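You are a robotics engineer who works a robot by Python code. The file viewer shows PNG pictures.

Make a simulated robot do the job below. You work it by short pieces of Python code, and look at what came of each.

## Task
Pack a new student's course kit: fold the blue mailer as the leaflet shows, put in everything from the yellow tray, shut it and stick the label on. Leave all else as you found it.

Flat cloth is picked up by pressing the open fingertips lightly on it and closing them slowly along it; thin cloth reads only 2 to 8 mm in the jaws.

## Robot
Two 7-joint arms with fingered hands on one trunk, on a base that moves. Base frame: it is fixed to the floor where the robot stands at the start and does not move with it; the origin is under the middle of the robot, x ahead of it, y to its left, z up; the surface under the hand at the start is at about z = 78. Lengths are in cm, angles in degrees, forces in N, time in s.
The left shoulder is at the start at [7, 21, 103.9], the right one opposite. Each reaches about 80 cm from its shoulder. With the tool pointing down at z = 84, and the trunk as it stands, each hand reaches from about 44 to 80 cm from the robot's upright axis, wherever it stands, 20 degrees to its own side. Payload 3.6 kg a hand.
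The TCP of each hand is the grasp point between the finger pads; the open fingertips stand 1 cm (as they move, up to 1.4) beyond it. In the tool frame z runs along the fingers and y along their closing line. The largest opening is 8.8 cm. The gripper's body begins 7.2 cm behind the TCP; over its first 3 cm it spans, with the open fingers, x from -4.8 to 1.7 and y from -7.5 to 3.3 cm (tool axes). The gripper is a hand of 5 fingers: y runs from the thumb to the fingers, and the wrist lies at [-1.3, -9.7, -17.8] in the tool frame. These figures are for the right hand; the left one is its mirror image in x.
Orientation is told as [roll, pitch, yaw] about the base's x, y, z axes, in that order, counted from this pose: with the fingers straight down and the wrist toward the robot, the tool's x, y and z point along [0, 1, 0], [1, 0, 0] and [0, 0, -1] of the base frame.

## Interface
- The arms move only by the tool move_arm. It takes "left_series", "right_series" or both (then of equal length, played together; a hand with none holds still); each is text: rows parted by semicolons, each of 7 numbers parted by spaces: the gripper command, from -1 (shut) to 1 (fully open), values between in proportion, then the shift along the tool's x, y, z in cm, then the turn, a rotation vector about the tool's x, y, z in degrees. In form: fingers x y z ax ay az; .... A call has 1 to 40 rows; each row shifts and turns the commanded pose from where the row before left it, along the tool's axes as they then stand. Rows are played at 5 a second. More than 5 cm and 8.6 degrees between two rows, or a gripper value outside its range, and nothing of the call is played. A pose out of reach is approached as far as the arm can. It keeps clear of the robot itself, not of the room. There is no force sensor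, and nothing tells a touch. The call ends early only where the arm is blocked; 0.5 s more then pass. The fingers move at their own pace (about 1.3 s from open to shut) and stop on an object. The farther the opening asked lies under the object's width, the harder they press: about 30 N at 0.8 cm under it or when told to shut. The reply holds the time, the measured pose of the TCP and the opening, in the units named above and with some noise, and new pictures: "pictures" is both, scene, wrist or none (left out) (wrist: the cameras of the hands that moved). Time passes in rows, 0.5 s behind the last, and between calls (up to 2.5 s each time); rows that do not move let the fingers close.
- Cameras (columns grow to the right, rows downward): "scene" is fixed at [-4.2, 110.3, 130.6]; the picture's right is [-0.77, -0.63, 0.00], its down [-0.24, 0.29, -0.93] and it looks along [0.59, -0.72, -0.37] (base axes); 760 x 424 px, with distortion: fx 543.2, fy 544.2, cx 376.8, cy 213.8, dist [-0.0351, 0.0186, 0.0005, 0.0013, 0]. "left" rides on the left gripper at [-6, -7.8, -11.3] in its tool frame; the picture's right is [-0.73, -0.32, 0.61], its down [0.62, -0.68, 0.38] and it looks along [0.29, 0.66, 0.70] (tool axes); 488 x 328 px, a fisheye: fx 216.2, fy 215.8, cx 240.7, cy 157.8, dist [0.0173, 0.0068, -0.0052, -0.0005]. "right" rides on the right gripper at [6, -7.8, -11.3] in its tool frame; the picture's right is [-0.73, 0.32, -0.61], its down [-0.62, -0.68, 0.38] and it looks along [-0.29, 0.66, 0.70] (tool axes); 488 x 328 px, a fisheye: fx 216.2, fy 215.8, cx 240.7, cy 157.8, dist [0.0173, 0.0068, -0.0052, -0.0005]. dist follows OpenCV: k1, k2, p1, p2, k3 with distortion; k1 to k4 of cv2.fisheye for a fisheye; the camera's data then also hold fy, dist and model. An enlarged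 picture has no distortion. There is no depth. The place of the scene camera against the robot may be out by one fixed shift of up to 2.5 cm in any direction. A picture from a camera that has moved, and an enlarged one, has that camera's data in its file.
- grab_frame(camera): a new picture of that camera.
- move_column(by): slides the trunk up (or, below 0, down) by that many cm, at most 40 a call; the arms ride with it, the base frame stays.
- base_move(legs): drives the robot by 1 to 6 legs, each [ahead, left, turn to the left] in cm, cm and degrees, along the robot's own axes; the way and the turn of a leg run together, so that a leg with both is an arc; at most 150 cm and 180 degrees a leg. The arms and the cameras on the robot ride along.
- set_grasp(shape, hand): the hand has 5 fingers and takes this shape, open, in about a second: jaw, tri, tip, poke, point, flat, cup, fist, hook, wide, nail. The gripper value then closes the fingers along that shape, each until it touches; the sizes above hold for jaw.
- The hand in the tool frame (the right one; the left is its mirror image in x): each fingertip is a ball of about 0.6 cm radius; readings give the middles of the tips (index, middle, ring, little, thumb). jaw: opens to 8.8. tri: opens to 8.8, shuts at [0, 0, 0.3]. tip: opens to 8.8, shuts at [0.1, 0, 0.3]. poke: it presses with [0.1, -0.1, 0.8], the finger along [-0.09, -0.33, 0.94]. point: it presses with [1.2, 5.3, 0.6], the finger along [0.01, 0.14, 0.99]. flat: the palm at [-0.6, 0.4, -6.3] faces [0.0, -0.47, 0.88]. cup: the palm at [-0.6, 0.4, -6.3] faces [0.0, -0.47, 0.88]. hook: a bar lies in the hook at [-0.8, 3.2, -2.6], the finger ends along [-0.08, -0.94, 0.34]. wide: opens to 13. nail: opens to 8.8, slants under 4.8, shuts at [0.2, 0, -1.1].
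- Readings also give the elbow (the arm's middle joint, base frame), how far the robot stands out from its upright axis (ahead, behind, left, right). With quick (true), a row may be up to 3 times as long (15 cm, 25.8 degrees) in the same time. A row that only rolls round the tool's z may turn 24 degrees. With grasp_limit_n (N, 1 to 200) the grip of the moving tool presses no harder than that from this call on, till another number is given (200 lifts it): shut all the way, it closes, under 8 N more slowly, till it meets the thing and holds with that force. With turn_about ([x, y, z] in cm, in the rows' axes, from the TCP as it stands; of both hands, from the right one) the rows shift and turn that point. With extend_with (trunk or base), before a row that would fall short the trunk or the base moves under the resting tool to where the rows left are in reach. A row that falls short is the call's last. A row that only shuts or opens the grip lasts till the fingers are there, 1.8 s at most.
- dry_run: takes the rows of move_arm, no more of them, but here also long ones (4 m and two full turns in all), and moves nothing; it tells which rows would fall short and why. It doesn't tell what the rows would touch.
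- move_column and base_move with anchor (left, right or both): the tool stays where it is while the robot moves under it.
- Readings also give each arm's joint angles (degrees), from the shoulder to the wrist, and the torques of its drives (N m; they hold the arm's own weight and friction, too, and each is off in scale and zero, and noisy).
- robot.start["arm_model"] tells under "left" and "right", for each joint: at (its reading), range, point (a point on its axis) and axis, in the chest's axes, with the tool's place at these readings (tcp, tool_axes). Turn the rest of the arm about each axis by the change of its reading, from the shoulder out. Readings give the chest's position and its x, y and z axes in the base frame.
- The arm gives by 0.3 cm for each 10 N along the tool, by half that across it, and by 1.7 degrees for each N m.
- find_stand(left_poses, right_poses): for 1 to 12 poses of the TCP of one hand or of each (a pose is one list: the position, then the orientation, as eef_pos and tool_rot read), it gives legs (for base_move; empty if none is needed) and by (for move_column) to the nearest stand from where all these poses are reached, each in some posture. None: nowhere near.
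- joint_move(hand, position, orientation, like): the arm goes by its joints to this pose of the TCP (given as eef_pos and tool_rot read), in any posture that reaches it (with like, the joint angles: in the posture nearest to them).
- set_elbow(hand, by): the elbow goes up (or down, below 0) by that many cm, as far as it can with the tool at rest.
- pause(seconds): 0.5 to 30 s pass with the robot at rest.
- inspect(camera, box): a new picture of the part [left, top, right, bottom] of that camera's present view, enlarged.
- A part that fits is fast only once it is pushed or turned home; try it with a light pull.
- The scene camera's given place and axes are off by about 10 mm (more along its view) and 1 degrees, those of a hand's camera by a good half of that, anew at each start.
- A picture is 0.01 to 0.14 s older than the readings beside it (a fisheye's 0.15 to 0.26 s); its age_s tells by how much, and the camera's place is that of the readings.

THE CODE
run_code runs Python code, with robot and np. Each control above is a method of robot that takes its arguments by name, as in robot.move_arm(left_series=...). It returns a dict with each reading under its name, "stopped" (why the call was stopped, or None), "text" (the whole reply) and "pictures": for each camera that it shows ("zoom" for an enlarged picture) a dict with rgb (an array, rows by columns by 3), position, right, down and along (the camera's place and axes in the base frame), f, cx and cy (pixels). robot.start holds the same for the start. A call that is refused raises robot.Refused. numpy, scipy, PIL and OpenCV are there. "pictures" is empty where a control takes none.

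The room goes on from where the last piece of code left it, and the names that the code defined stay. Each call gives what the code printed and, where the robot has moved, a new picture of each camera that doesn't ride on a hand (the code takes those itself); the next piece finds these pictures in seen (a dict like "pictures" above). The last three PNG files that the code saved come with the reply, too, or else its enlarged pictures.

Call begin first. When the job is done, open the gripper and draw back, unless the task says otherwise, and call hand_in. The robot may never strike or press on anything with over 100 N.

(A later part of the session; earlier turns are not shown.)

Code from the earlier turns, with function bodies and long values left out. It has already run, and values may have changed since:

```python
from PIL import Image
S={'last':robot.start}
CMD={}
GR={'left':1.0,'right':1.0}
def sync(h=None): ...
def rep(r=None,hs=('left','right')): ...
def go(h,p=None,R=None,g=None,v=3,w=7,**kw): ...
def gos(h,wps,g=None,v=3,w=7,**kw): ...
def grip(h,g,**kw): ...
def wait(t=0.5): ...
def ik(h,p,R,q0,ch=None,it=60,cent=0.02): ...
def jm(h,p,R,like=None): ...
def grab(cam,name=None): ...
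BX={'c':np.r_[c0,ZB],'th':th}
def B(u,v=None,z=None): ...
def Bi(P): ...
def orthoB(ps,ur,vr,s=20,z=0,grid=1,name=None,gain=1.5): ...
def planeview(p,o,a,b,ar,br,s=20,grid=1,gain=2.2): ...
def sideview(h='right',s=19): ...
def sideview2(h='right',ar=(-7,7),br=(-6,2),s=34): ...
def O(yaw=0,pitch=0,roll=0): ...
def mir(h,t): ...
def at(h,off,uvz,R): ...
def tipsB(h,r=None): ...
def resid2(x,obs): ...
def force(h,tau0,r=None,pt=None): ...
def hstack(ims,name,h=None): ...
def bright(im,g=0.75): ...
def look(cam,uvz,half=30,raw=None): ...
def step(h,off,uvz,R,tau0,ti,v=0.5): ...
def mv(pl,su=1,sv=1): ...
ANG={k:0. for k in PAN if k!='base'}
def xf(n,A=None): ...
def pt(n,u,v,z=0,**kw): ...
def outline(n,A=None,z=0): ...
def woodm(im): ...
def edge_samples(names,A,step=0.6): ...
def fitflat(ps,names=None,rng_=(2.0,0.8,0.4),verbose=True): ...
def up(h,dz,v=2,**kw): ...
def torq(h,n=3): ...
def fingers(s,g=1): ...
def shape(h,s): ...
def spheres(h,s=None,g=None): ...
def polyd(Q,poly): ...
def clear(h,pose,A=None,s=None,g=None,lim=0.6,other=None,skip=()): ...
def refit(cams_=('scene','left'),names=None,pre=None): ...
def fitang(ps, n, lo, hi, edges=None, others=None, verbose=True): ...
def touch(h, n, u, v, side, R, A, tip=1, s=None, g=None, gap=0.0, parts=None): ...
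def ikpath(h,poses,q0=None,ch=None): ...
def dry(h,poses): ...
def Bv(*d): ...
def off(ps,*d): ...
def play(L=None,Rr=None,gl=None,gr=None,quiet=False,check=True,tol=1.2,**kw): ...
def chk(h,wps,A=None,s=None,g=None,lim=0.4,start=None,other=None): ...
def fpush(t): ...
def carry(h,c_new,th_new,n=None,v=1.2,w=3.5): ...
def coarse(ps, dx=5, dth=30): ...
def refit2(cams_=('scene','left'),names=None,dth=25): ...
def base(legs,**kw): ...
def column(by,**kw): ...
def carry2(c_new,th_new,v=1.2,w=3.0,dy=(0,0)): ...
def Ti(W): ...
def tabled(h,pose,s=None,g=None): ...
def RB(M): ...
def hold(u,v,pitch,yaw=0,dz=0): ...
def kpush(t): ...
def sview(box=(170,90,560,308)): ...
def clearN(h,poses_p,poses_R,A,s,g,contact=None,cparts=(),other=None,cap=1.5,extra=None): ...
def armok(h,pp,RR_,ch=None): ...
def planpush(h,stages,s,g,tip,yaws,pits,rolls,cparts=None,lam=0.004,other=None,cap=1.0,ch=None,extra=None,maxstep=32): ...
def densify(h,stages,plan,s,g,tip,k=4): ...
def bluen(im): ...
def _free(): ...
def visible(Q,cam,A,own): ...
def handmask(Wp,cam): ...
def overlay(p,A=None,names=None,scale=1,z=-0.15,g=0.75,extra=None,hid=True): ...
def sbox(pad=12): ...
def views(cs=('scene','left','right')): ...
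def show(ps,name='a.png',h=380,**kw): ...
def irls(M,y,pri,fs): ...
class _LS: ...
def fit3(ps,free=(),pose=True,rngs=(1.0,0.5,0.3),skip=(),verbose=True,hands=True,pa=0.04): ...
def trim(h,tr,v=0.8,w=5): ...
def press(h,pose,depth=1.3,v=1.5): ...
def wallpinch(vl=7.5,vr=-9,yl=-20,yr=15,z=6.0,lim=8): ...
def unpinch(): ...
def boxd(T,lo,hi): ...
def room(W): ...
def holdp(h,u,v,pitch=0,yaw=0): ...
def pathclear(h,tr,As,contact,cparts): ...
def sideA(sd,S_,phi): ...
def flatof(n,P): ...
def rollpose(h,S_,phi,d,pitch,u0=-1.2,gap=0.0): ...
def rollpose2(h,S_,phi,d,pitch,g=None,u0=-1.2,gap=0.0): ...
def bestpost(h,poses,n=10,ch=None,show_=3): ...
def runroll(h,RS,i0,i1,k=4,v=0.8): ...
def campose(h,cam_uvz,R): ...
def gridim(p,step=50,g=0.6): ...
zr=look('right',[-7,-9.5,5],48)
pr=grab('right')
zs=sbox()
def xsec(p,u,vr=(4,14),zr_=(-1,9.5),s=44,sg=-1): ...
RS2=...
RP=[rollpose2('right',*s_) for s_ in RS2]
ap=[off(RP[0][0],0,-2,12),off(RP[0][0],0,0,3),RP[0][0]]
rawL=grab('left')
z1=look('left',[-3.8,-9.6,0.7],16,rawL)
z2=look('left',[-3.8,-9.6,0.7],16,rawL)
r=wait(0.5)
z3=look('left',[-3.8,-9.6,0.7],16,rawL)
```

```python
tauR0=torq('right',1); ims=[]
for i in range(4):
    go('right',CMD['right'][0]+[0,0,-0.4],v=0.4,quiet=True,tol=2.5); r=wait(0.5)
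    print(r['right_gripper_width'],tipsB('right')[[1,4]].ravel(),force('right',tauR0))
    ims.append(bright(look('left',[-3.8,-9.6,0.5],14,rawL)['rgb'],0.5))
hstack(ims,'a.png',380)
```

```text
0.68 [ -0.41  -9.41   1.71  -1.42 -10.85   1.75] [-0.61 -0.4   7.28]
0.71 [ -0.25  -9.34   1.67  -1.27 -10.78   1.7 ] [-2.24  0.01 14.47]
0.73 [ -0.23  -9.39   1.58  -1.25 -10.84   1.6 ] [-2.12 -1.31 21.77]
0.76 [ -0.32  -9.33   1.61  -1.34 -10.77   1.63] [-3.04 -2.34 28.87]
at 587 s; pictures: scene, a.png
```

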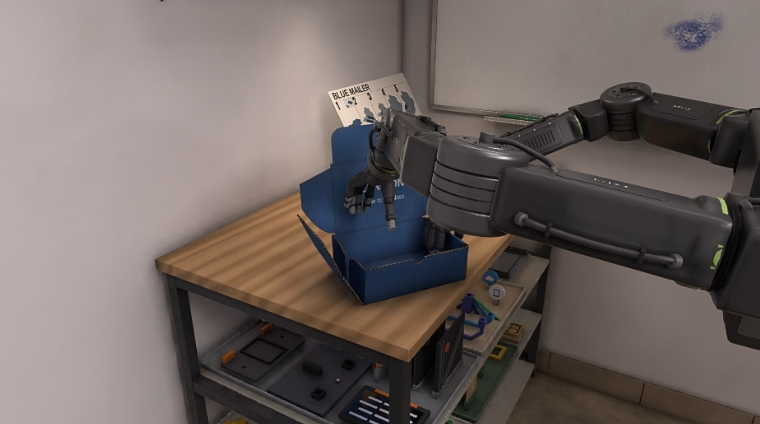

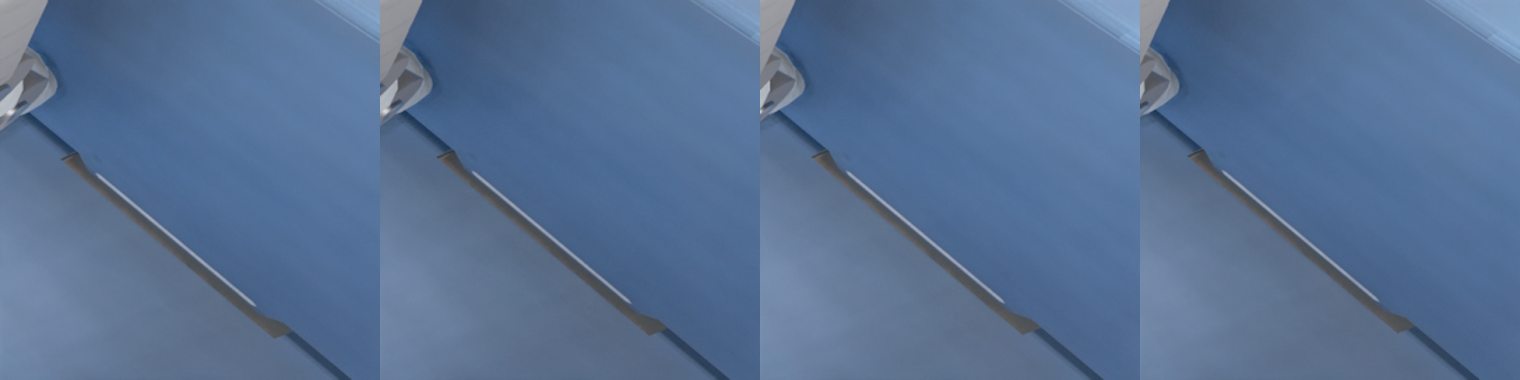

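```python
go('right',CMD['right'][0]+[0,0,1.4],v=0.4,quiet=True,tol=2.5); ims=[]
for g in (-0.8,-0.6,-0.3):
    grip('right',g,quiet=True); r=wait(0.5); print(r['right_gripper_width'],tipsB('right')[[1,4]].ravel())
    ims.append(bright(look('left',[-3.8,-9.6,0.5],14 if g<-0.5 else 30,rawL)['rgb'],0.5))
hstack(ims,'a.png',380)
```

```text
0.99 [ -0.31  -9.42   1.41  -1.27 -11.14   1.69]
1.8 [ -0.36  -8.97   1.35  -1.18 -11.96   1.44]
2.86 [ -0.38  -8.34   1.37  -1.2  -12.6    1.39]
at 592 s; pictures: scene, a.png
```

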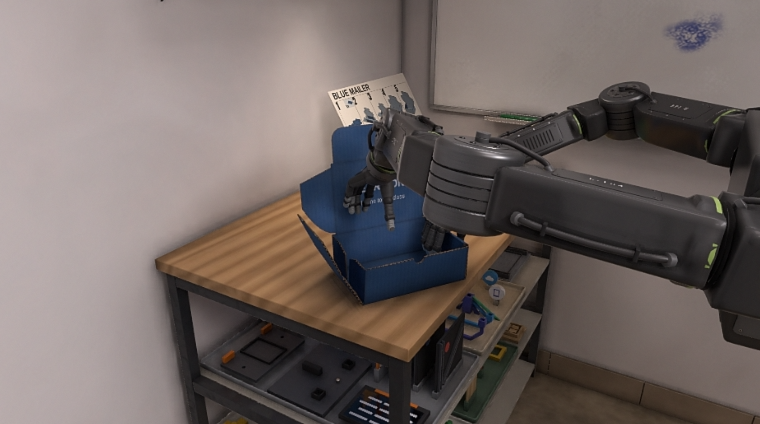

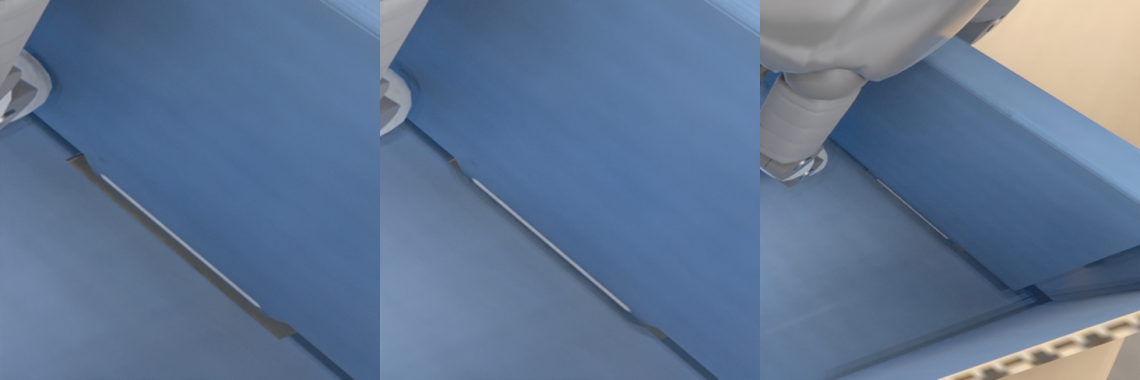

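```python
grip('right',0,quiet=True); up('right',10,v=1.5,tol=2); sync('right')
gos('right',[(B(-7,-22,16),O(50,-5))],quiet=True); wait(1)
ANG.update(SR=90,PR=90,IR=90,F=86,K=86)
ps=views(); coarse(ps,dx=2,dth=3); fit3(ps,['F','K','SL','SR'],rngs=(0.8,0.5,0.3))
z1=look('left',[-3.8,-10,0.3],13); z2=look('left',[3.8,-10,0.3],11)
hstack([bright(z1['rgb'],0.5),bright(z2['rgb'],0.5),overlay(ps[1],scale=1.3),overlay(ps[2],scale=1.3)],'a.png',330)
```

```text
fit3 437 0.067 [54.29 33.24] -25.56 F=81.0(36) K=84.7(3) SL=52.7(13) SR=88.7(6)
at 598 s; pictures: scene, a.png
```

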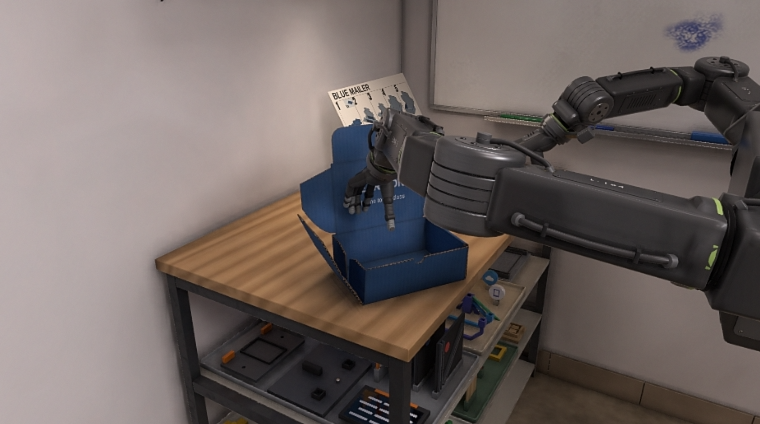

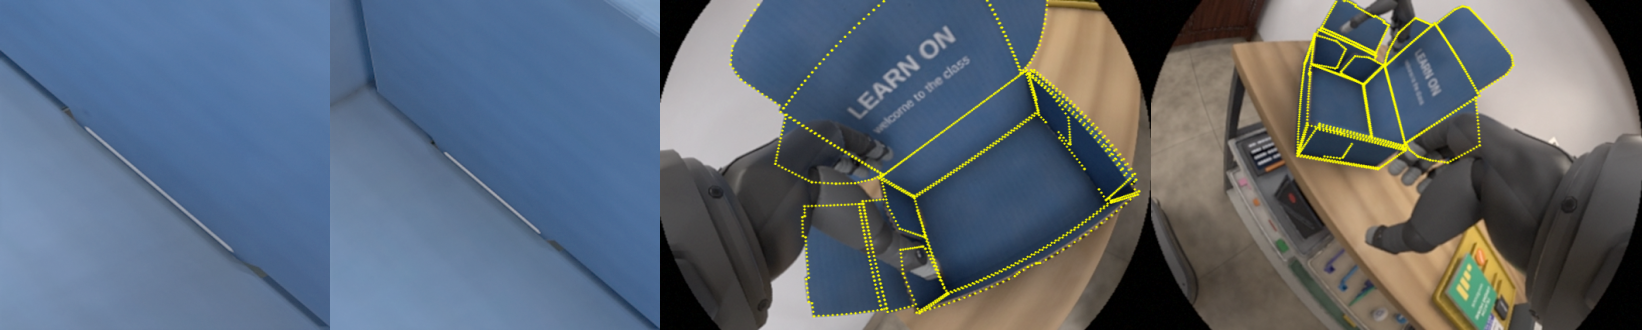

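```python
pz=campose('right',[-16,-10.5,19],O(15,-5)); chk('right',[pz]); 
gos('right',[pz],quiet=True); wait(1)
pr=grab('right'); zr=look('right',[-7,-9.5,5],48,pr); zs=sbox()
fitang([pr,zs,grab('left')],'F',76,95); fit3([pr,zs,grab('left')],['F','K','SL'],rngs=(0.4,0.25))
zz=look('right',[-6.5,-10.3,7],17,pr)
hstack([xsec(zr,-6.9),bright(zz['rgb'],0.6),overlay(pr,scale=1.4)],'a.png')
```

```text
chk right {} other (9.0, 'cam', 'cam') z (7.7, 'thb3')
F 82.5 score 1.39
fit3 436 0.073 [54.39 33.24] -25.23 F=81.6(72) K=84.4(3) SL=54.5(21)
at 600 s; pictures: scene, a.png
```

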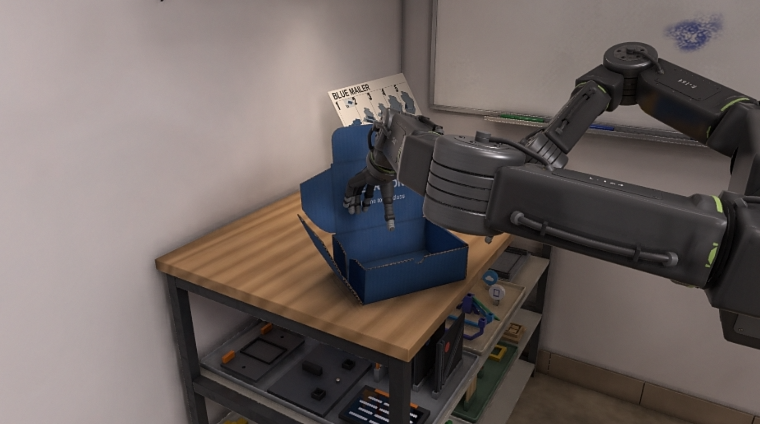

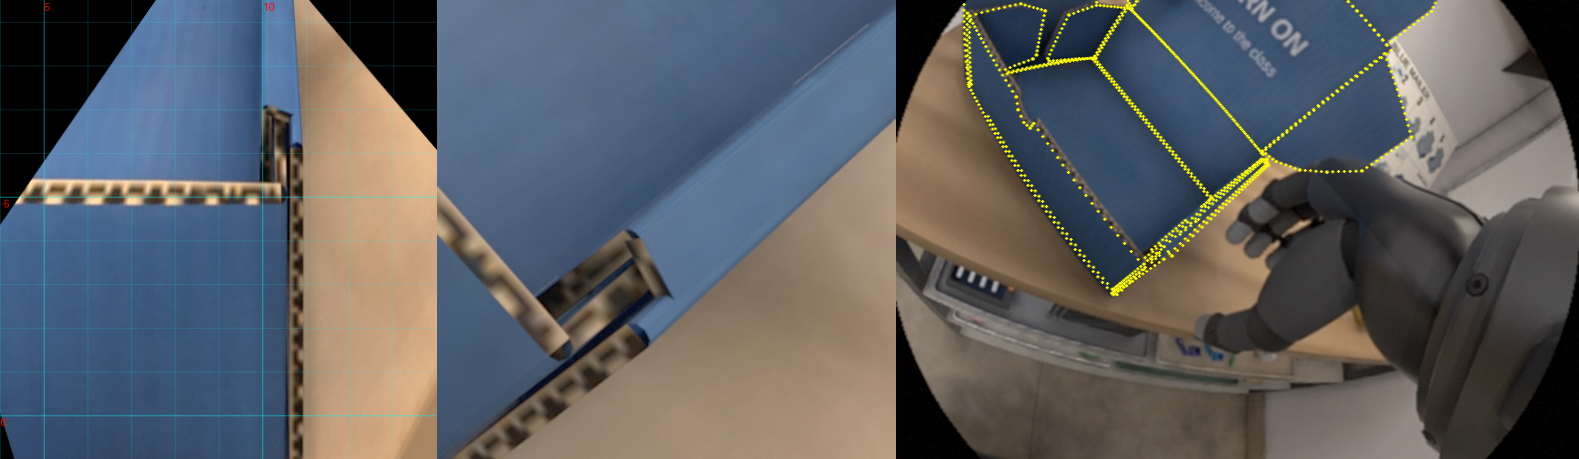

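```python
ANG.update(PR=75,IR=105,SR=90)
gos('right',[off(CMD['right'],0,0,6)],quiet=True)
gos('left',[(B(-7,9,15),O(-15))],quiet=True)
shape('right','tip'); shape('left','tip')
play(L=[CMD['left']],Rr=[CMD['right']],gl=-0.3,gr=-0.3,quiet=True)
wallpinch(vl=7.5,vr=-7,yl=-20,yr=25,z=6.3)
carry2([56,35],30,dy=(-8,-5))
unpinch()
ps=views(); coarse(ps[:2],dth=4); fit3(ps,['F','K','SL']); show(ps[:2])
```

```text
chk right {} other (5.8, 'cam', 'cam') z (5.7, 'idx3')
chk left {} other (5.8, 'cam', 'cam') z (5.7, 'idx3')
0.02 0.34 [[-7.68  7.28  6.03]
 [-8.73  7.76  6.06]] [[-7.36 -6.51  6.15]
 [-8.39 -7.08  6.21]]
L [45.28 37.65 84.71] [0.1 0.1 2.1] w 0.0 err [-0.    0.18  0.11] [0.1 0.1 0.1] q [  94   19 -103   98   55  -70   83]
R [52.75 24.83 84.68] [ 0.2  0.1 49.8] w 0.35 err [ 0.22 -0.08  0.08] [ 0.1  0.2 -0.2] q [ 102   40 -116   86  100  -35    1]
fit3 475 0.068 [55.72 34.68] 30.61 F=85.1(70) K=84.5(0) SL=59.0(59)
at 620 s; pictures: scene, a.png
```

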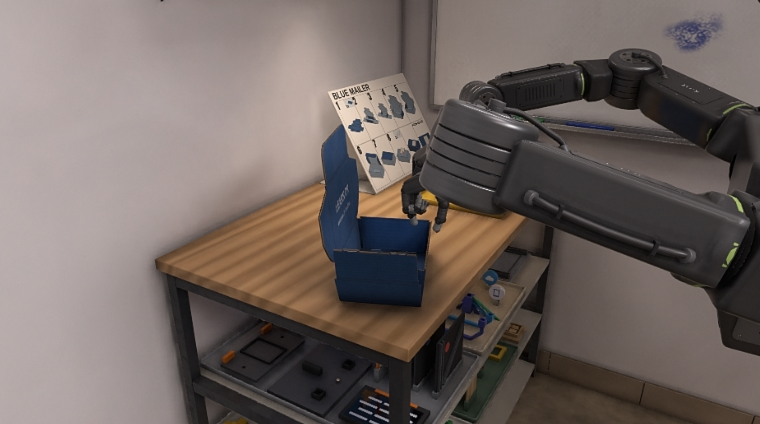

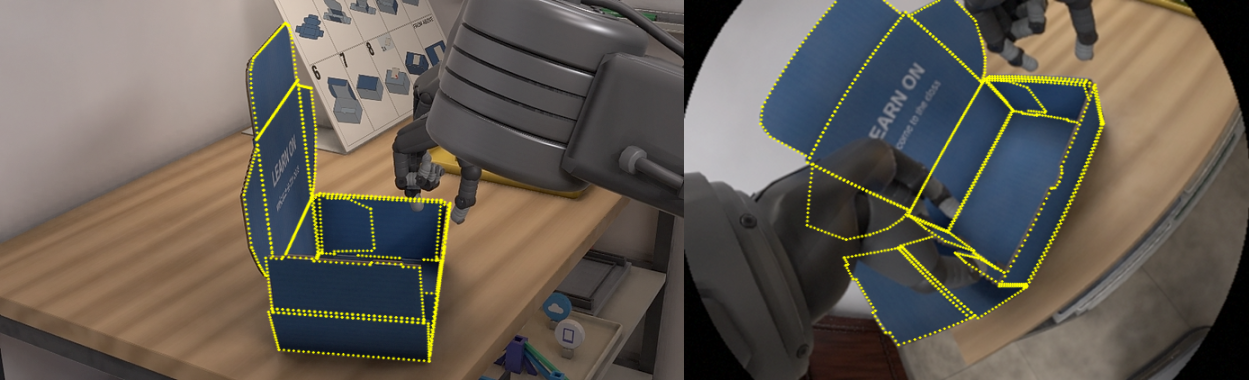

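```python
gos('left',[(B(-9,17,16),O(-40))],quiet=True)
shape('right','jaw'); hr=holdp('right',-2.3,-3.5)
ap=[off(hr,0,0,9),off(hr,0,0,1.2)]; chk('right',ap)
gos('right',ap,v=2,quiet=True); tauR0=press('right',hr)
shape('left','nail'); grip('left',-0.3,quiet=True)
ps=views(); fit3(ps,['F','K','SL'],rngs=(0.5,0.3))
st=[({**ANG,'F':a},'F',-13.5,7.5,-1) for a in (78,86,93)]
pl_=planpush('left',st,'nail',-0.3,4,range(-60,1,10),(-25,-10,5),(-15,0,15),extra=room,cparts=['thb3'],maxstep=5)
ap=[off(pl_[0],-0.5,0,6),pl_[0]]; chk('left',ap)
gos('left',ap,v=2,quiet=True); gos('left',pl_[1:],v=0.3,quiet=True); wait(2)
ANG['F']=90; ps=views(('scene','right')); fitang(ps,'F',78,97,others=['FL']); a=bright(look('scene',[-4,0,4],36)['rgb'])
gos('left',[pl_[0]],v=0.3,quiet=True); wait(1); ps=views(('scene','right')); fitang(ps,'F',78,97,others=['FL']); fit3(ps,['F'],rngs=(0.3,0.25))
hstack([a,bright(look('scene',[-4,0,4],36)['rgb'])],'a.png',340)
```

```text
chk right {} other (11.3, 'cam', 'cam') z (1.5, 'mid3')
press right [ 0.74 -0.34 18.16]
fit3 370 0.058 [55.87 34.8 ] 31.85 F=84.6(35) K=84.1(1) SL=59.0(56)
[-40 -25   0]c0.9a21 [-40 -25   0]c0.8a23 [-40 -25   0]c0.8a24
chk left {'F': (0.2, 'mid2', 1.0)} other (3.0, 'cam', 'cam') z (5.0, 'thb2')
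F 95.5 score 1.21
F 95.5 score 1.15
fit3 213 0.061 [55.76 35.09] 30.5 F=91.7(10)
at 640 s; pictures: scene, a.png
```

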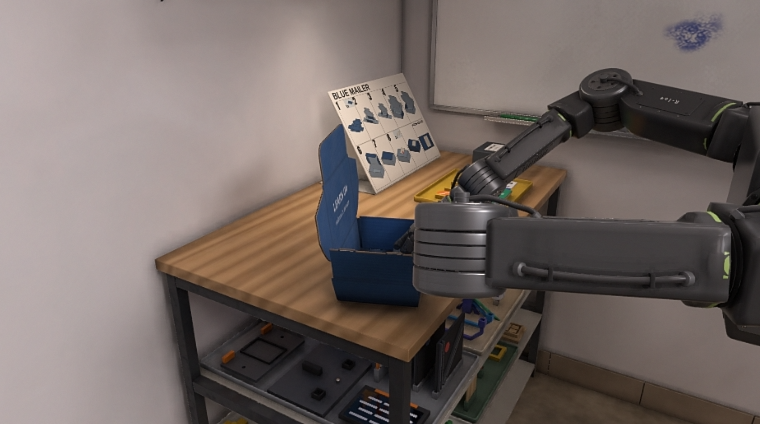

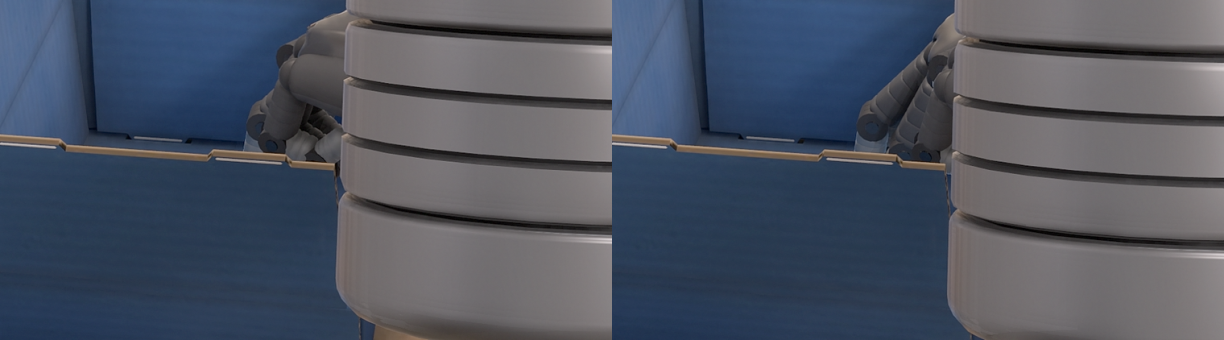

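```python
gos('left',[off(pl_[0],-0.5,0,6),(B(-8,12,19),O(-40))],v=2,quiet=True); wait(0.5)
ANG['F']=87; ps=views(); fit3(ps,['F','K','SL'],rngs=(0.6,0.4,0.25))
shape('left','point')
st=[({**ANG,'K':a},'WL',22.5,14.8,-1) for a in (80,86,94)]
pl_=planpush('left',st,'point',1,0,range(-110,-19,10),(-40,-25,-10,5),(-45,-30,-15,0,15,30),extra=room,cparts=['idx3'],maxstep=5)
ap=[off(pl_[0],-3,8,4),off(pl_[0],0.5,4,0),pl_[0]]; chk('left',ap); print(dry('left',ap+pl_[1:])[:200])
show(ps[:2])
```

```text
fit3 409 0.052 [56.09 34.97] 30.52 F=90.2(35) K=84.5(1) SL=59.0(62)
[-50   5 -45]c0.3a1 [-50   5 -45]c0.4a5 [-50   5 -45]c0.5a12
chk left {} other (11.9, 'thb2', 'cam') z (14.2, 'lit1')
every row is in reach
left fingertips at the last pose, as now bent (base frame): [[54.8, 51.2, 93.6], [50.6, 57.5, 95.9], [50.6, 58.6, 95.1], [50.9, 59.6, 94.4], [52.7, 53.3, 95.6]]
at 644 s; pictures: scene, a.png
```

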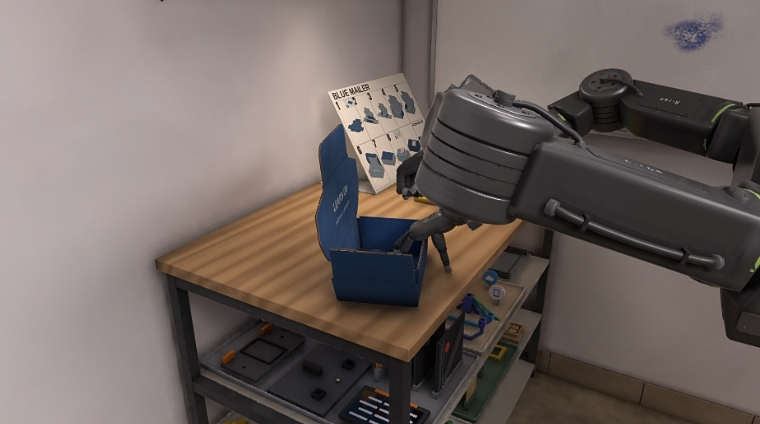

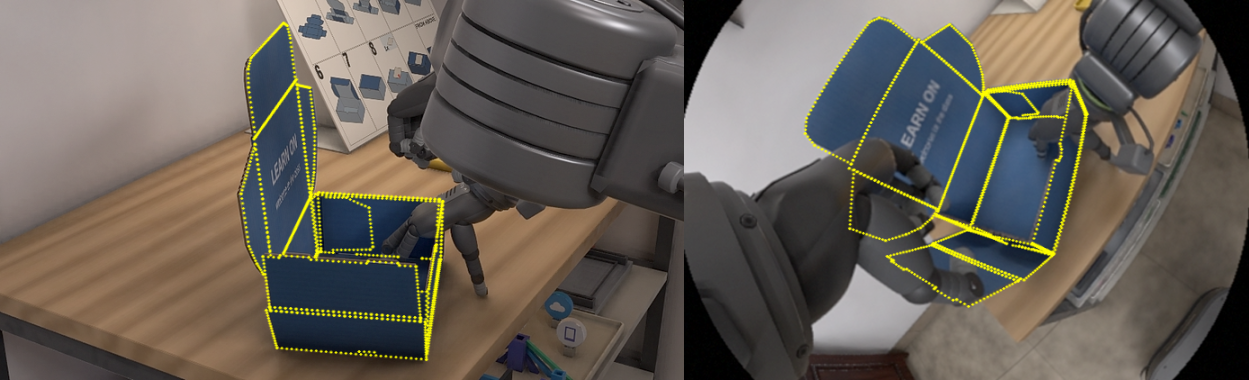

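```python
gos('left',ap,v=2,quiet=True); gos('left',pl_[1:],v=0.4,quiet=True); wait(2)
ANG['K']=90; ps=[sbox(),grab('right')]; fit3(ps,['K','lid','WL'],pose=False,rngs=(1,0.6,0.3))
gos('left',[pl_[0]],v=0.5,quiet=True); gos('left',ap[::-1][1:],v=2,quiet=True); wait(1)
ANG.update(K=87,lid=0,WL=0); ps=views(); fit3(ps,['K','lid','F'],rngs=(0.8,0.5,0.3)); show(ps[:2])
```

```text
fit3 74 0.04 [56.09 34.97] 30.52 K=91.6(1) lid=0.0(1) WL=0.0(0)
fit3 145 0.035 [56.16 34.93] 31.1 K=92.6(1) lid=-1.8(1) F=92.4(34)
at 659 s; pictures: scene, a.png
```

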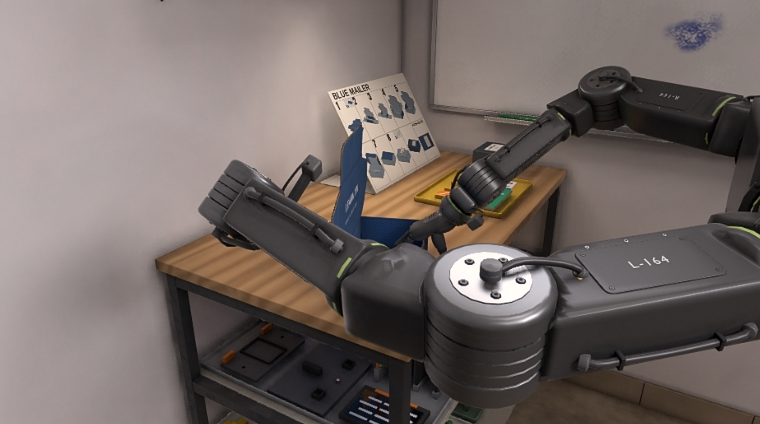

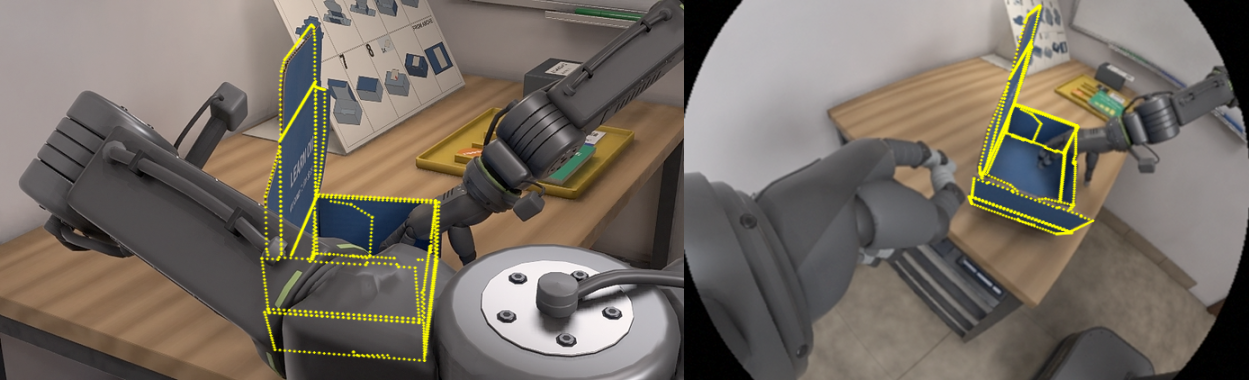

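```python
ANG.update(K=90,lid=1,F=90); BX['c']=np.array([56.09,34.97,78.3]); BX['th']=30.52
st=[({**ANG,'lid':a},'WL',24,13.5,1) for a in (7,0,-10)]
pl_=planpush('left',st,'point',1,0,range(-70,1,10),(-55,-40,-25),(-15,0,15),extra=room,cparts=['idx3'],maxstep=5)
ap=[(B(-3,24,22),pl_[0][1]),off(pl_[0],-3,1,1),pl_[0]]; chk('left',ap); print(dry('left',ap+pl_[1:])[:200])
gos('left',ap,v=2.5,quiet=True); gos('left',pl_[1:],v=0.5,quiet=True); wait(1)
gos('left',[pl_[0],off(pl_[0],-6,0,3)],v=1.5,quiet=True); wait(1)
ANG.update(K=87,lid=-1); ps=views(); fit3(ps,['K','lid','F','SL'],rngs=(0.8,0.5,0.3)); show(ps[:2])
```

```text
[-40 -40  15]c0.5a18 [-40 -40  15]c0.6a20 [-40 -40  15]c0.7a23
chk left {} other (11.9, 'cam', 'cam') z (14.2, 'cam')
every row is in reach
left fingertips at the last pose, as now bent (base frame): [[56.1, 50.7, 95.0], [48.5, 52.7, 95.2], [48.1, 53.9, 95.6], [47.8, 54.9, 96.1], [52.6, 50.4, 94.9]]
fit3 405 0.055 [55.87 34.93] 30.59 K=81.2(1) lid=3.5(5) F=91.8(34) SL=59.0(25)
at 669 s; pictures: scene, a.png
```

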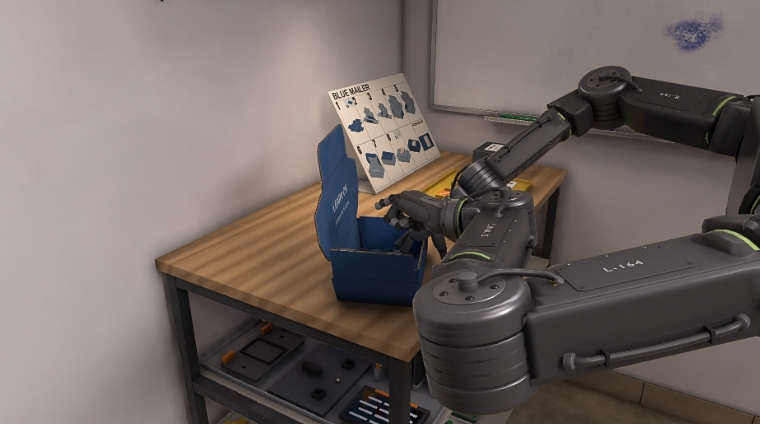

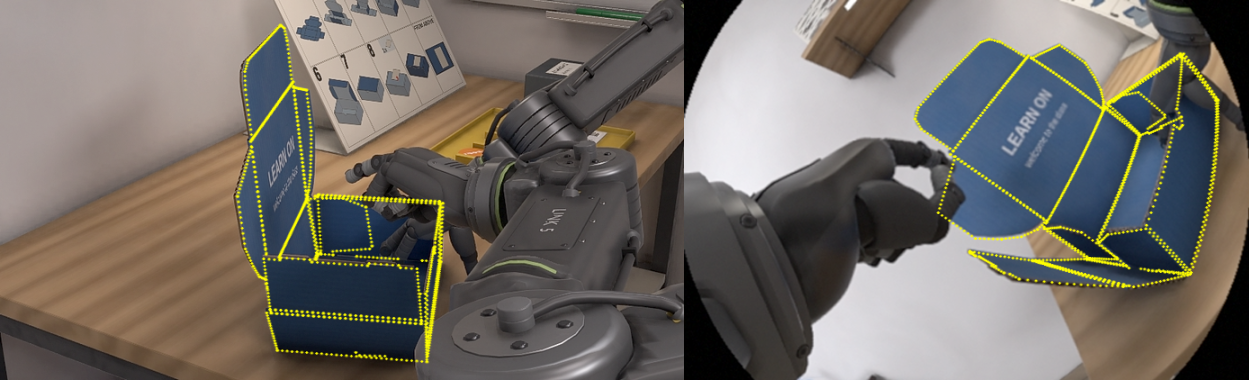

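```python
ANG.update(K=84,lid=0.5,F=90)
gos('left',[(B(-8,28,20),O(-50,-35))],quiet=True)
shape('left','jaw')
ps=views(); fit3(ps,['SL'],rngs=(0.5,0.3))
def rollpose2(h,S_,phi,d,pitch,g=None,u0=-1.2,gap=0.25):
    sd='R' if h=='right' else 'L'; sg=-1 if h=='right' else 1
    if g is None: return rollpose(h,S_,phi,d,pitch,u0,gap if phi<160 else 0.1)[:3]
    A=sideA(sd,S_,phi); return touch(h,'I'+sd,u0+0.9,sg*(18.7+d),-1,O(-90*sg,pitch),A,1,'jaw',g),g,A
RS=[(54,5,6.1,-58,1),(66,11,6,-55,1),(78,17,6,-52,1),(90,30,6,-45,.9),(90,60,6,-35,.75),(90,90,6,-26,None),(90,105,6,-21,None),(90,125,6,-14,None),(90,140,5.9,-10,None),(90,155,5.7,-6,None),(90,168,5.6,-2,None),(90,178,5.5,0,None)]
RP=[rollpose2('left',*s_) for s_ in RS]
for s_,(ps_,g,A) in list(zip(RS,RP))[:8:2]: print(s_,round(g,2),clear('left',ps_,A,'jaw',g,lim=0.2),tabled('left',ps_,'jaw',g))
ap=[off(RP[0][0],-2,5,12),off(RP[0][0],0,3,0),RP[0][0]]; chk('left',ap); rep()
print(dry('left',ap+[r[0] for r in RP[1:]])[:250]); res=bestpost('left',ap+[r[0] for r in RP[1:]])
Image.new('RGB',(8,8)).save('a.png')
```

```text
fit3 433 0.068 [56.02 35.  ] 30.7 SL=60.0(43)
(54, 5, 6.1, -58, 1) 1 IL/idx3:0.2 IL/mid2:-0.0 IL/mid3:-0.0 IL/ring3:0.1 | other 19.0 idx3-cam | zmin 2.4 thb3 (4.0, 'thb3')
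(78, 17, 6, -52, 1) 1 IL/idx3:0.2 IL/mid3:0.0 | other 14.7 idx3-cam | zmin 5.6 thb3 (5.6, 'thb3')
(90, 60, 6, -35, 0.75) 0.75 IL/idx3:0.1 IL/mid3:-0.0 | other 8.5 idx3-palm | zmin 6.1 thb3 (6.1, 'thb3')
(90, 105, 6, -21, None) 0.52 FL/thb3:0.2 IL/idx3:-0.0 IL/mid3:-0.0 | other 6.0 idx3-idx1 | zmin 3.7 thb3 (3.7, 'thb3')
chk left {} other (19.0, 'idx3', 'cam') z (2.4, 'thb3')
L [34.7  54.88 98.34] [  0.3 -35.  -19.5] w 8.25 err [-0.03 -0.08  0.04] [ 0.2 -0.1  0.1] q [ 82  80 -86 141  25 -36  67]
R [51.22 28.91 78.91] [-0.3 -2.3 30.5] w 8.64 err [0.46 0.18 1.01] [ 0.9 -2.1 -0.1] q [  97   31 -124   90   55  -32   63]
every row is in reach
left fingertips at the last pose, as now bent (base frame): [[51.7, 38.8, 80.1], [52.7, 39.9, 79.9], [53.7, 41.0, 80.1], [54.7, 41.9, 81.5], [47.1, 47.4, 80.1]]
  err 0.0 margin 31 q6min 25 [ 42.  65. -48.  98. -10.  42.  84.] [  2.  81. 100.] [  90.   22. -112.   67.  -57.   37.  141.]
  err 0.0 margin 30 q6min 23 [ 68.  70. -82.  98.  12.  42.  67.] [  3.  82. 105.] [  90.   22. -114.   67.  -55.   36.  140.]
  err 0.0 margin 21 q6min 37 [ 22.  42.  -7.  98. -54.  57. 114.] [ 2. 74. 89.] [  84.   24. -103.   67.  -68.   42.  145.]
at 671 s; pictures: scene, a.png
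```

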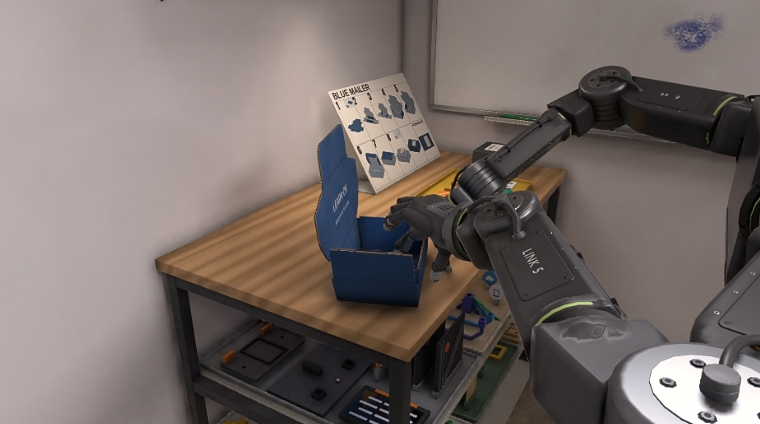

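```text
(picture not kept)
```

```python
gos('left',ap[:1],v=2.5); 
q=S['last']['left_joint angles']
if q[5]<10:
    hi=off(ap[0],-3,4,3); gos('left',[hi],quiet=True); qq=ik('left',hi[0],hi[1],[60,70,-70,98,5,42,72])[0]; jm('left',hi[0],hi[1],qq)
gos('left',ap[:2],v=2.5,quiet=True); gos('left',ap[2:],v=1,quiet=True)
runroll('left',RS,0,4)
a=overlay(grab('left'),scale=1.3)
runroll('left',RS,4,5)
zl=look('left',[-6,9,6],55); zr=look('right',[-2,8,7],70)
fit3([zr,zl,grab('left'),sbox()],['SL','PL','IL','F'],rngs=(0.6,0.35))
hstack([a,bright(zl['rgb']),bright(zr['rgb'])],'a.png',400)
```

```text
L [39.46 56.71 97.34] [  0.2 -58.  -59.3] w 8.2 err [0.04 0.03 0.02] [ 0.1 -0.1  0.2] q [ 82  70 -99  99  21  43  60]
L [49.89 42.64 87.38] [ -0.1 -35.2 -59.5] w 7.59 err [-0.25  0.08  0.07] [-0.2 -0.  -0.3] q [  90   35 -115   80   17   24   69]
mid [-0.46 24.5  -1.06] thumb [-1.37 17.23 -2.65]
L [50.63 41.43 85.18] [  0.  -25.8 -59.4] w 7.26 err [-0.18  0.01  0.07] [ 0.2  0.1 -0.1] q [  96   27 -125   76   15   22   78]
mid [-0.47 24.5  -0.92] thumb [-1.29 15.81 -0.8 ]
fit3 302 0.092 [56.   35.12] 30.57 SL=97.0(55) PL=42.2(0) IL=41.6(47) F=90.1(15)
at 683 s; pictures: scene, a.png
```

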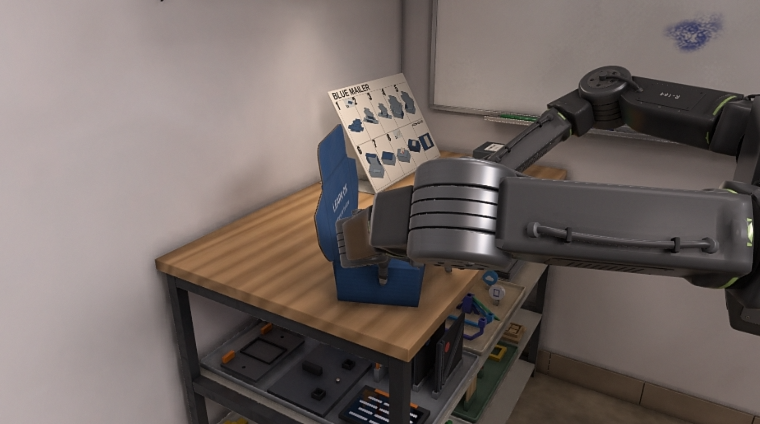

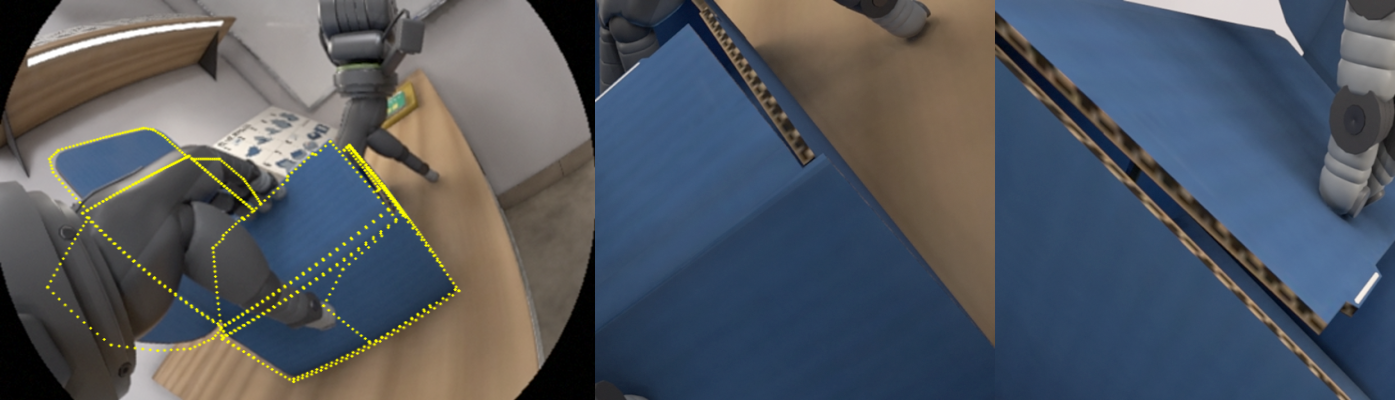

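```python
runroll('left',RS,5,8)
zl=look('left',[-6,9,6],45); zr=look('right',[-2,8,7],70)
print(S['last']['left_gripper_width'],GR['left'])
hstack([bright(zl['rgb']),bright(zr['rgb']),overlay(grab('left'),scale=1.3)],'a.png',400)
```

```text
L [50.35 42.29 81.42] [ -0.1 -10.  -59.7] w 4.48 err [-0.12  0.16  0.02] [-0.   0.1 -0.3] q [ 103   16 -140   71    7   24   96]
mid [-0.27 24.56 -0.78] thumb [-1.18 13.45 -0.83]
4.48 0.07999999999999918
at 686 s; pictures: scene, a.png
```

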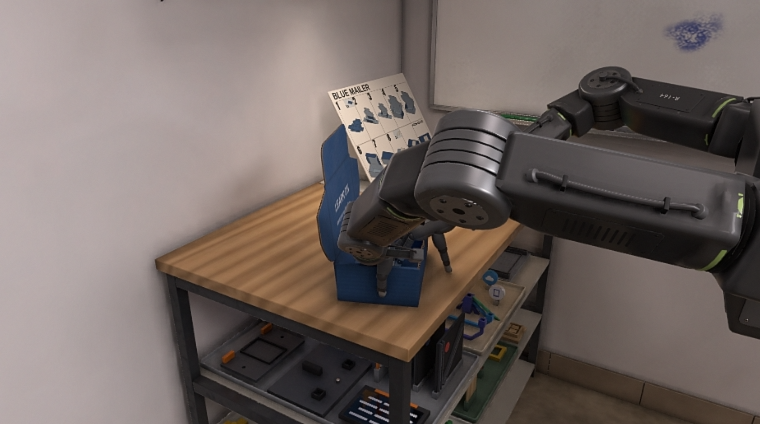

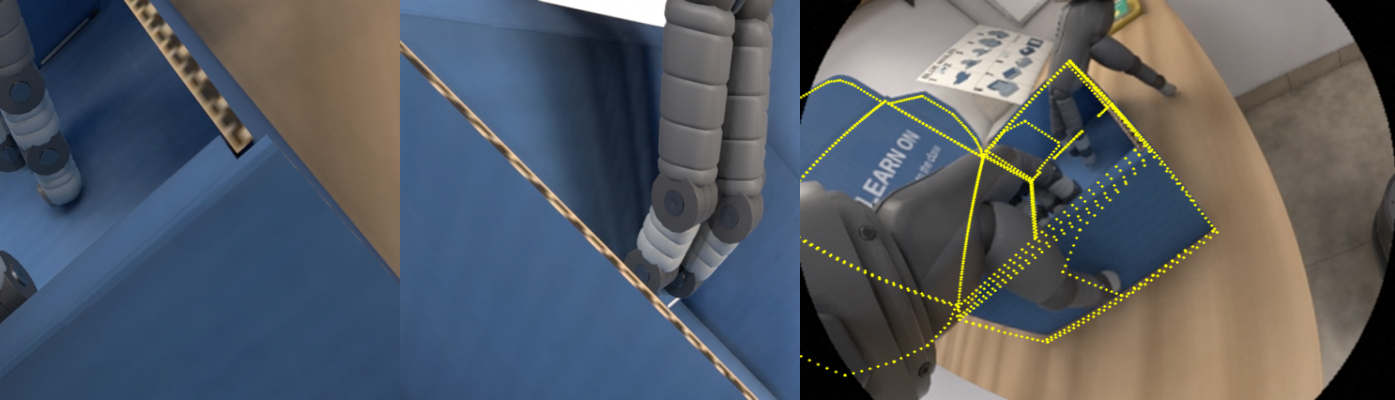

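```python
runroll('left',RS,8,9)
up('right',3,tol=2); up('right',9); gos('right',[(B(1,-6,13),O(0))],quiet=True)
runroll('left',RS,9,11); wait(0.5); rawR=grab('right')
z1=look('right',[-3.8,9.6,0.5],14,rawR); print(S['last']['left_gripper_width'])
grip('left',-1,quiet=True); r=wait(0.5); print(r['left_gripper_width'],tipsB('left'))
z2=look('right',[-3.8,9.6,0.5],14,rawR)
hstack([bright(z['rgb'],0.5) for z in (z1,z2)]+[bright(look('right',[-4,10,4],45,rawR)['rgb'],0.6)],'a.png',400)
```

```text
L [49.9  42.75 81.01] [  0.1  -5.8 -59.2] w 2.77 err [-0.27  0.11  0.22] [0.2 0.  0.2] q [ 103   16 -140   70   -3   24  106]
mid [-0.46 23.98 -0.59] thumb [-1.37 13.37 -0.58]
L [49.69 43.45 80.4 ] [ -0.3  -0.1 -59.4] w 1.45 err [ 0.01 -0.02  0.11] [-0.2  0.2  0. ] q [ 104   15 -138   70  -19   28  121]
mid [-0.34 24.03 -1.09] thumb [-1.21 13.02 -0.18]
1.49
1.14 [[-1.29  9.28  1.86]
 [-0.12  9.22  1.88]
 [ 1.03  9.28  2.23]
 [ 2.33  9.25  3.11]
 [-1.01 10.79  2.14]]
at 695 s; pictures: scene, a.png
```

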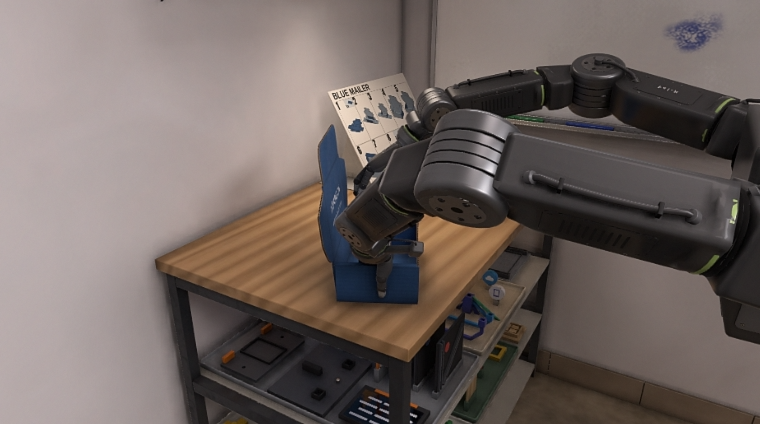

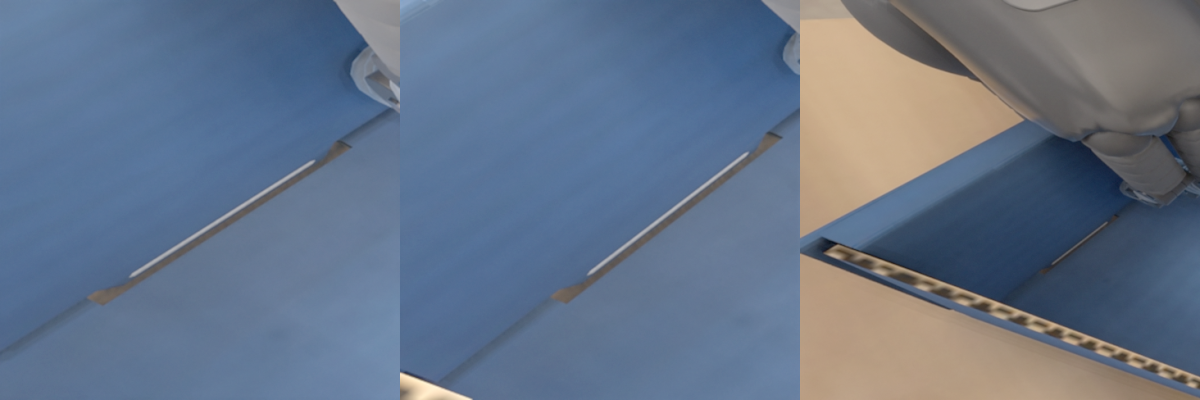

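```python
tauL0=torq('left',1); ims=[]
for i in range(2):
    go('left',CMD['left'][0]+[0,0,-0.9],v=0.4,quiet=True,tol=2.8); r=wait(0.5)
    print(r['left_gripper_width'],tipsB('left')[[1,4]].ravel(),force('left',tauL0))
ims.append(bright(look('right',[-3.8,9.6,0.5],14,rawR)['rgb'],0.5))
go('left',CMD['left'][0]+[0,0,1.3],v=0.4,quiet=True,tol=2.8)
for g in (-0.75,-0.3):
    grip('left',g,quiet=True); r=wait(0.5); print(r['left_gripper_width'],tipsB('left')[[1,4]].ravel())
ims.append(bright(look('right',[-3.8,9.6,0.5],14,rawR)['rgb'],0.5))
ims.append(bright(look('right',[-3,9.6,3],40,rawR)['rgb'],0.5))
hstack(ims,'a.png',400)
```

```text
1.13 [-0.14  9.35  1.8  -1.16 10.83  1.87] [-1.82  2.3  15.8 ]
1.19 [-0.12  9.28  1.64 -1.09 10.75  1.6 ] [-3.45  2.25 29.71]
1.13 [-0.37  9.13  1.12 -1.31 11.36  1.18]
3.06 [-0.34  8.66  1.07 -1.35 12.89  1.17]
at 704 s; pictures: scene, a.png
```

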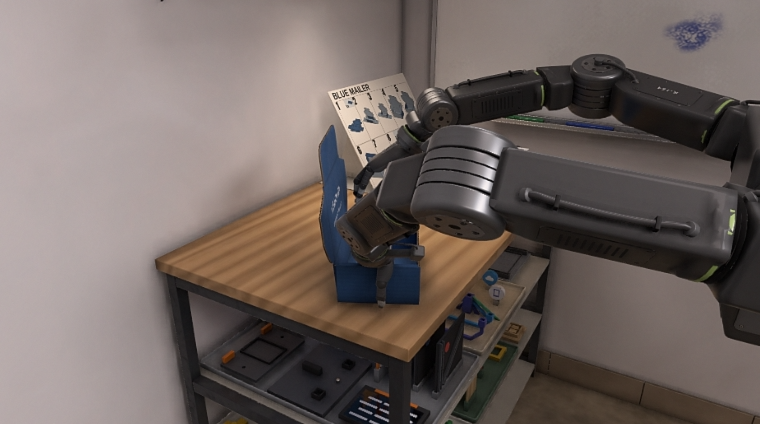

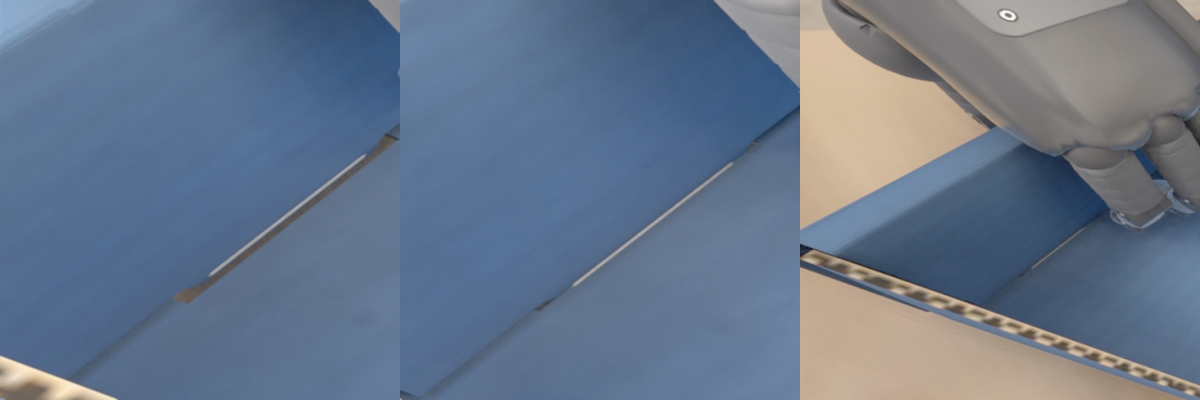

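```python
grip('left',0,quiet=True); up('left',10,v=1.5,tol=2); sync('left')
ANG.update(SL=90,PL=80,IL=100,PR=78,IR=102,FL=90,KL=90,FR=90,KR=90)
gos('left',[off(CMD['left'],-5,9,10)],quiet=True)
QL=[112,43,-106,100,80,-60,45]
jm('left',[42,54,104],[0,0,-10],QL); wait(0.5)
ps=views(); coarse(ps,dx=1,dth=2); fit3(ps,['F','K','SL','SR'],rngs=(0.6,0.4,0.25))
def tabview(p,sg,s=60):
    return np.array(planeview(p,B(0,sg*10.0,0),Bv(sg,0,0),np.array([0,0,-1.]),(-7.5,7.5),(-1.2,0.6),s,grid=20,gain=2.4))
def tabs(cams=(('scene',-1),('right',1)),name='a.png',extra=()):
    rows=[]
    for c,sg in cams:
        z=look(c,[0,sg*10,0.5],36 if c=='scene' else 42); rows.append(tabview(z,sg))
    return np.vstack(rows)
T0=tabs(); Image.fromarray(T0).save('a.png'); show(ps[::2],'b.png')
```

```text
L [ 41.97  54.06 104.03] [-0.1  0.  -9.9] w 4.28 err [-0.03  0.06  0.03] [-0.1  0.   0.1] q [ 120   49 -103  106   88  -66   42]
fit3 218 0.059 [57.59 35.35] 37.63 F=90.1(0) K=85.2(0) SL=95.1(48) SR=93.9(21)
at 711 s; pictures: scene, a.png, b.png
```

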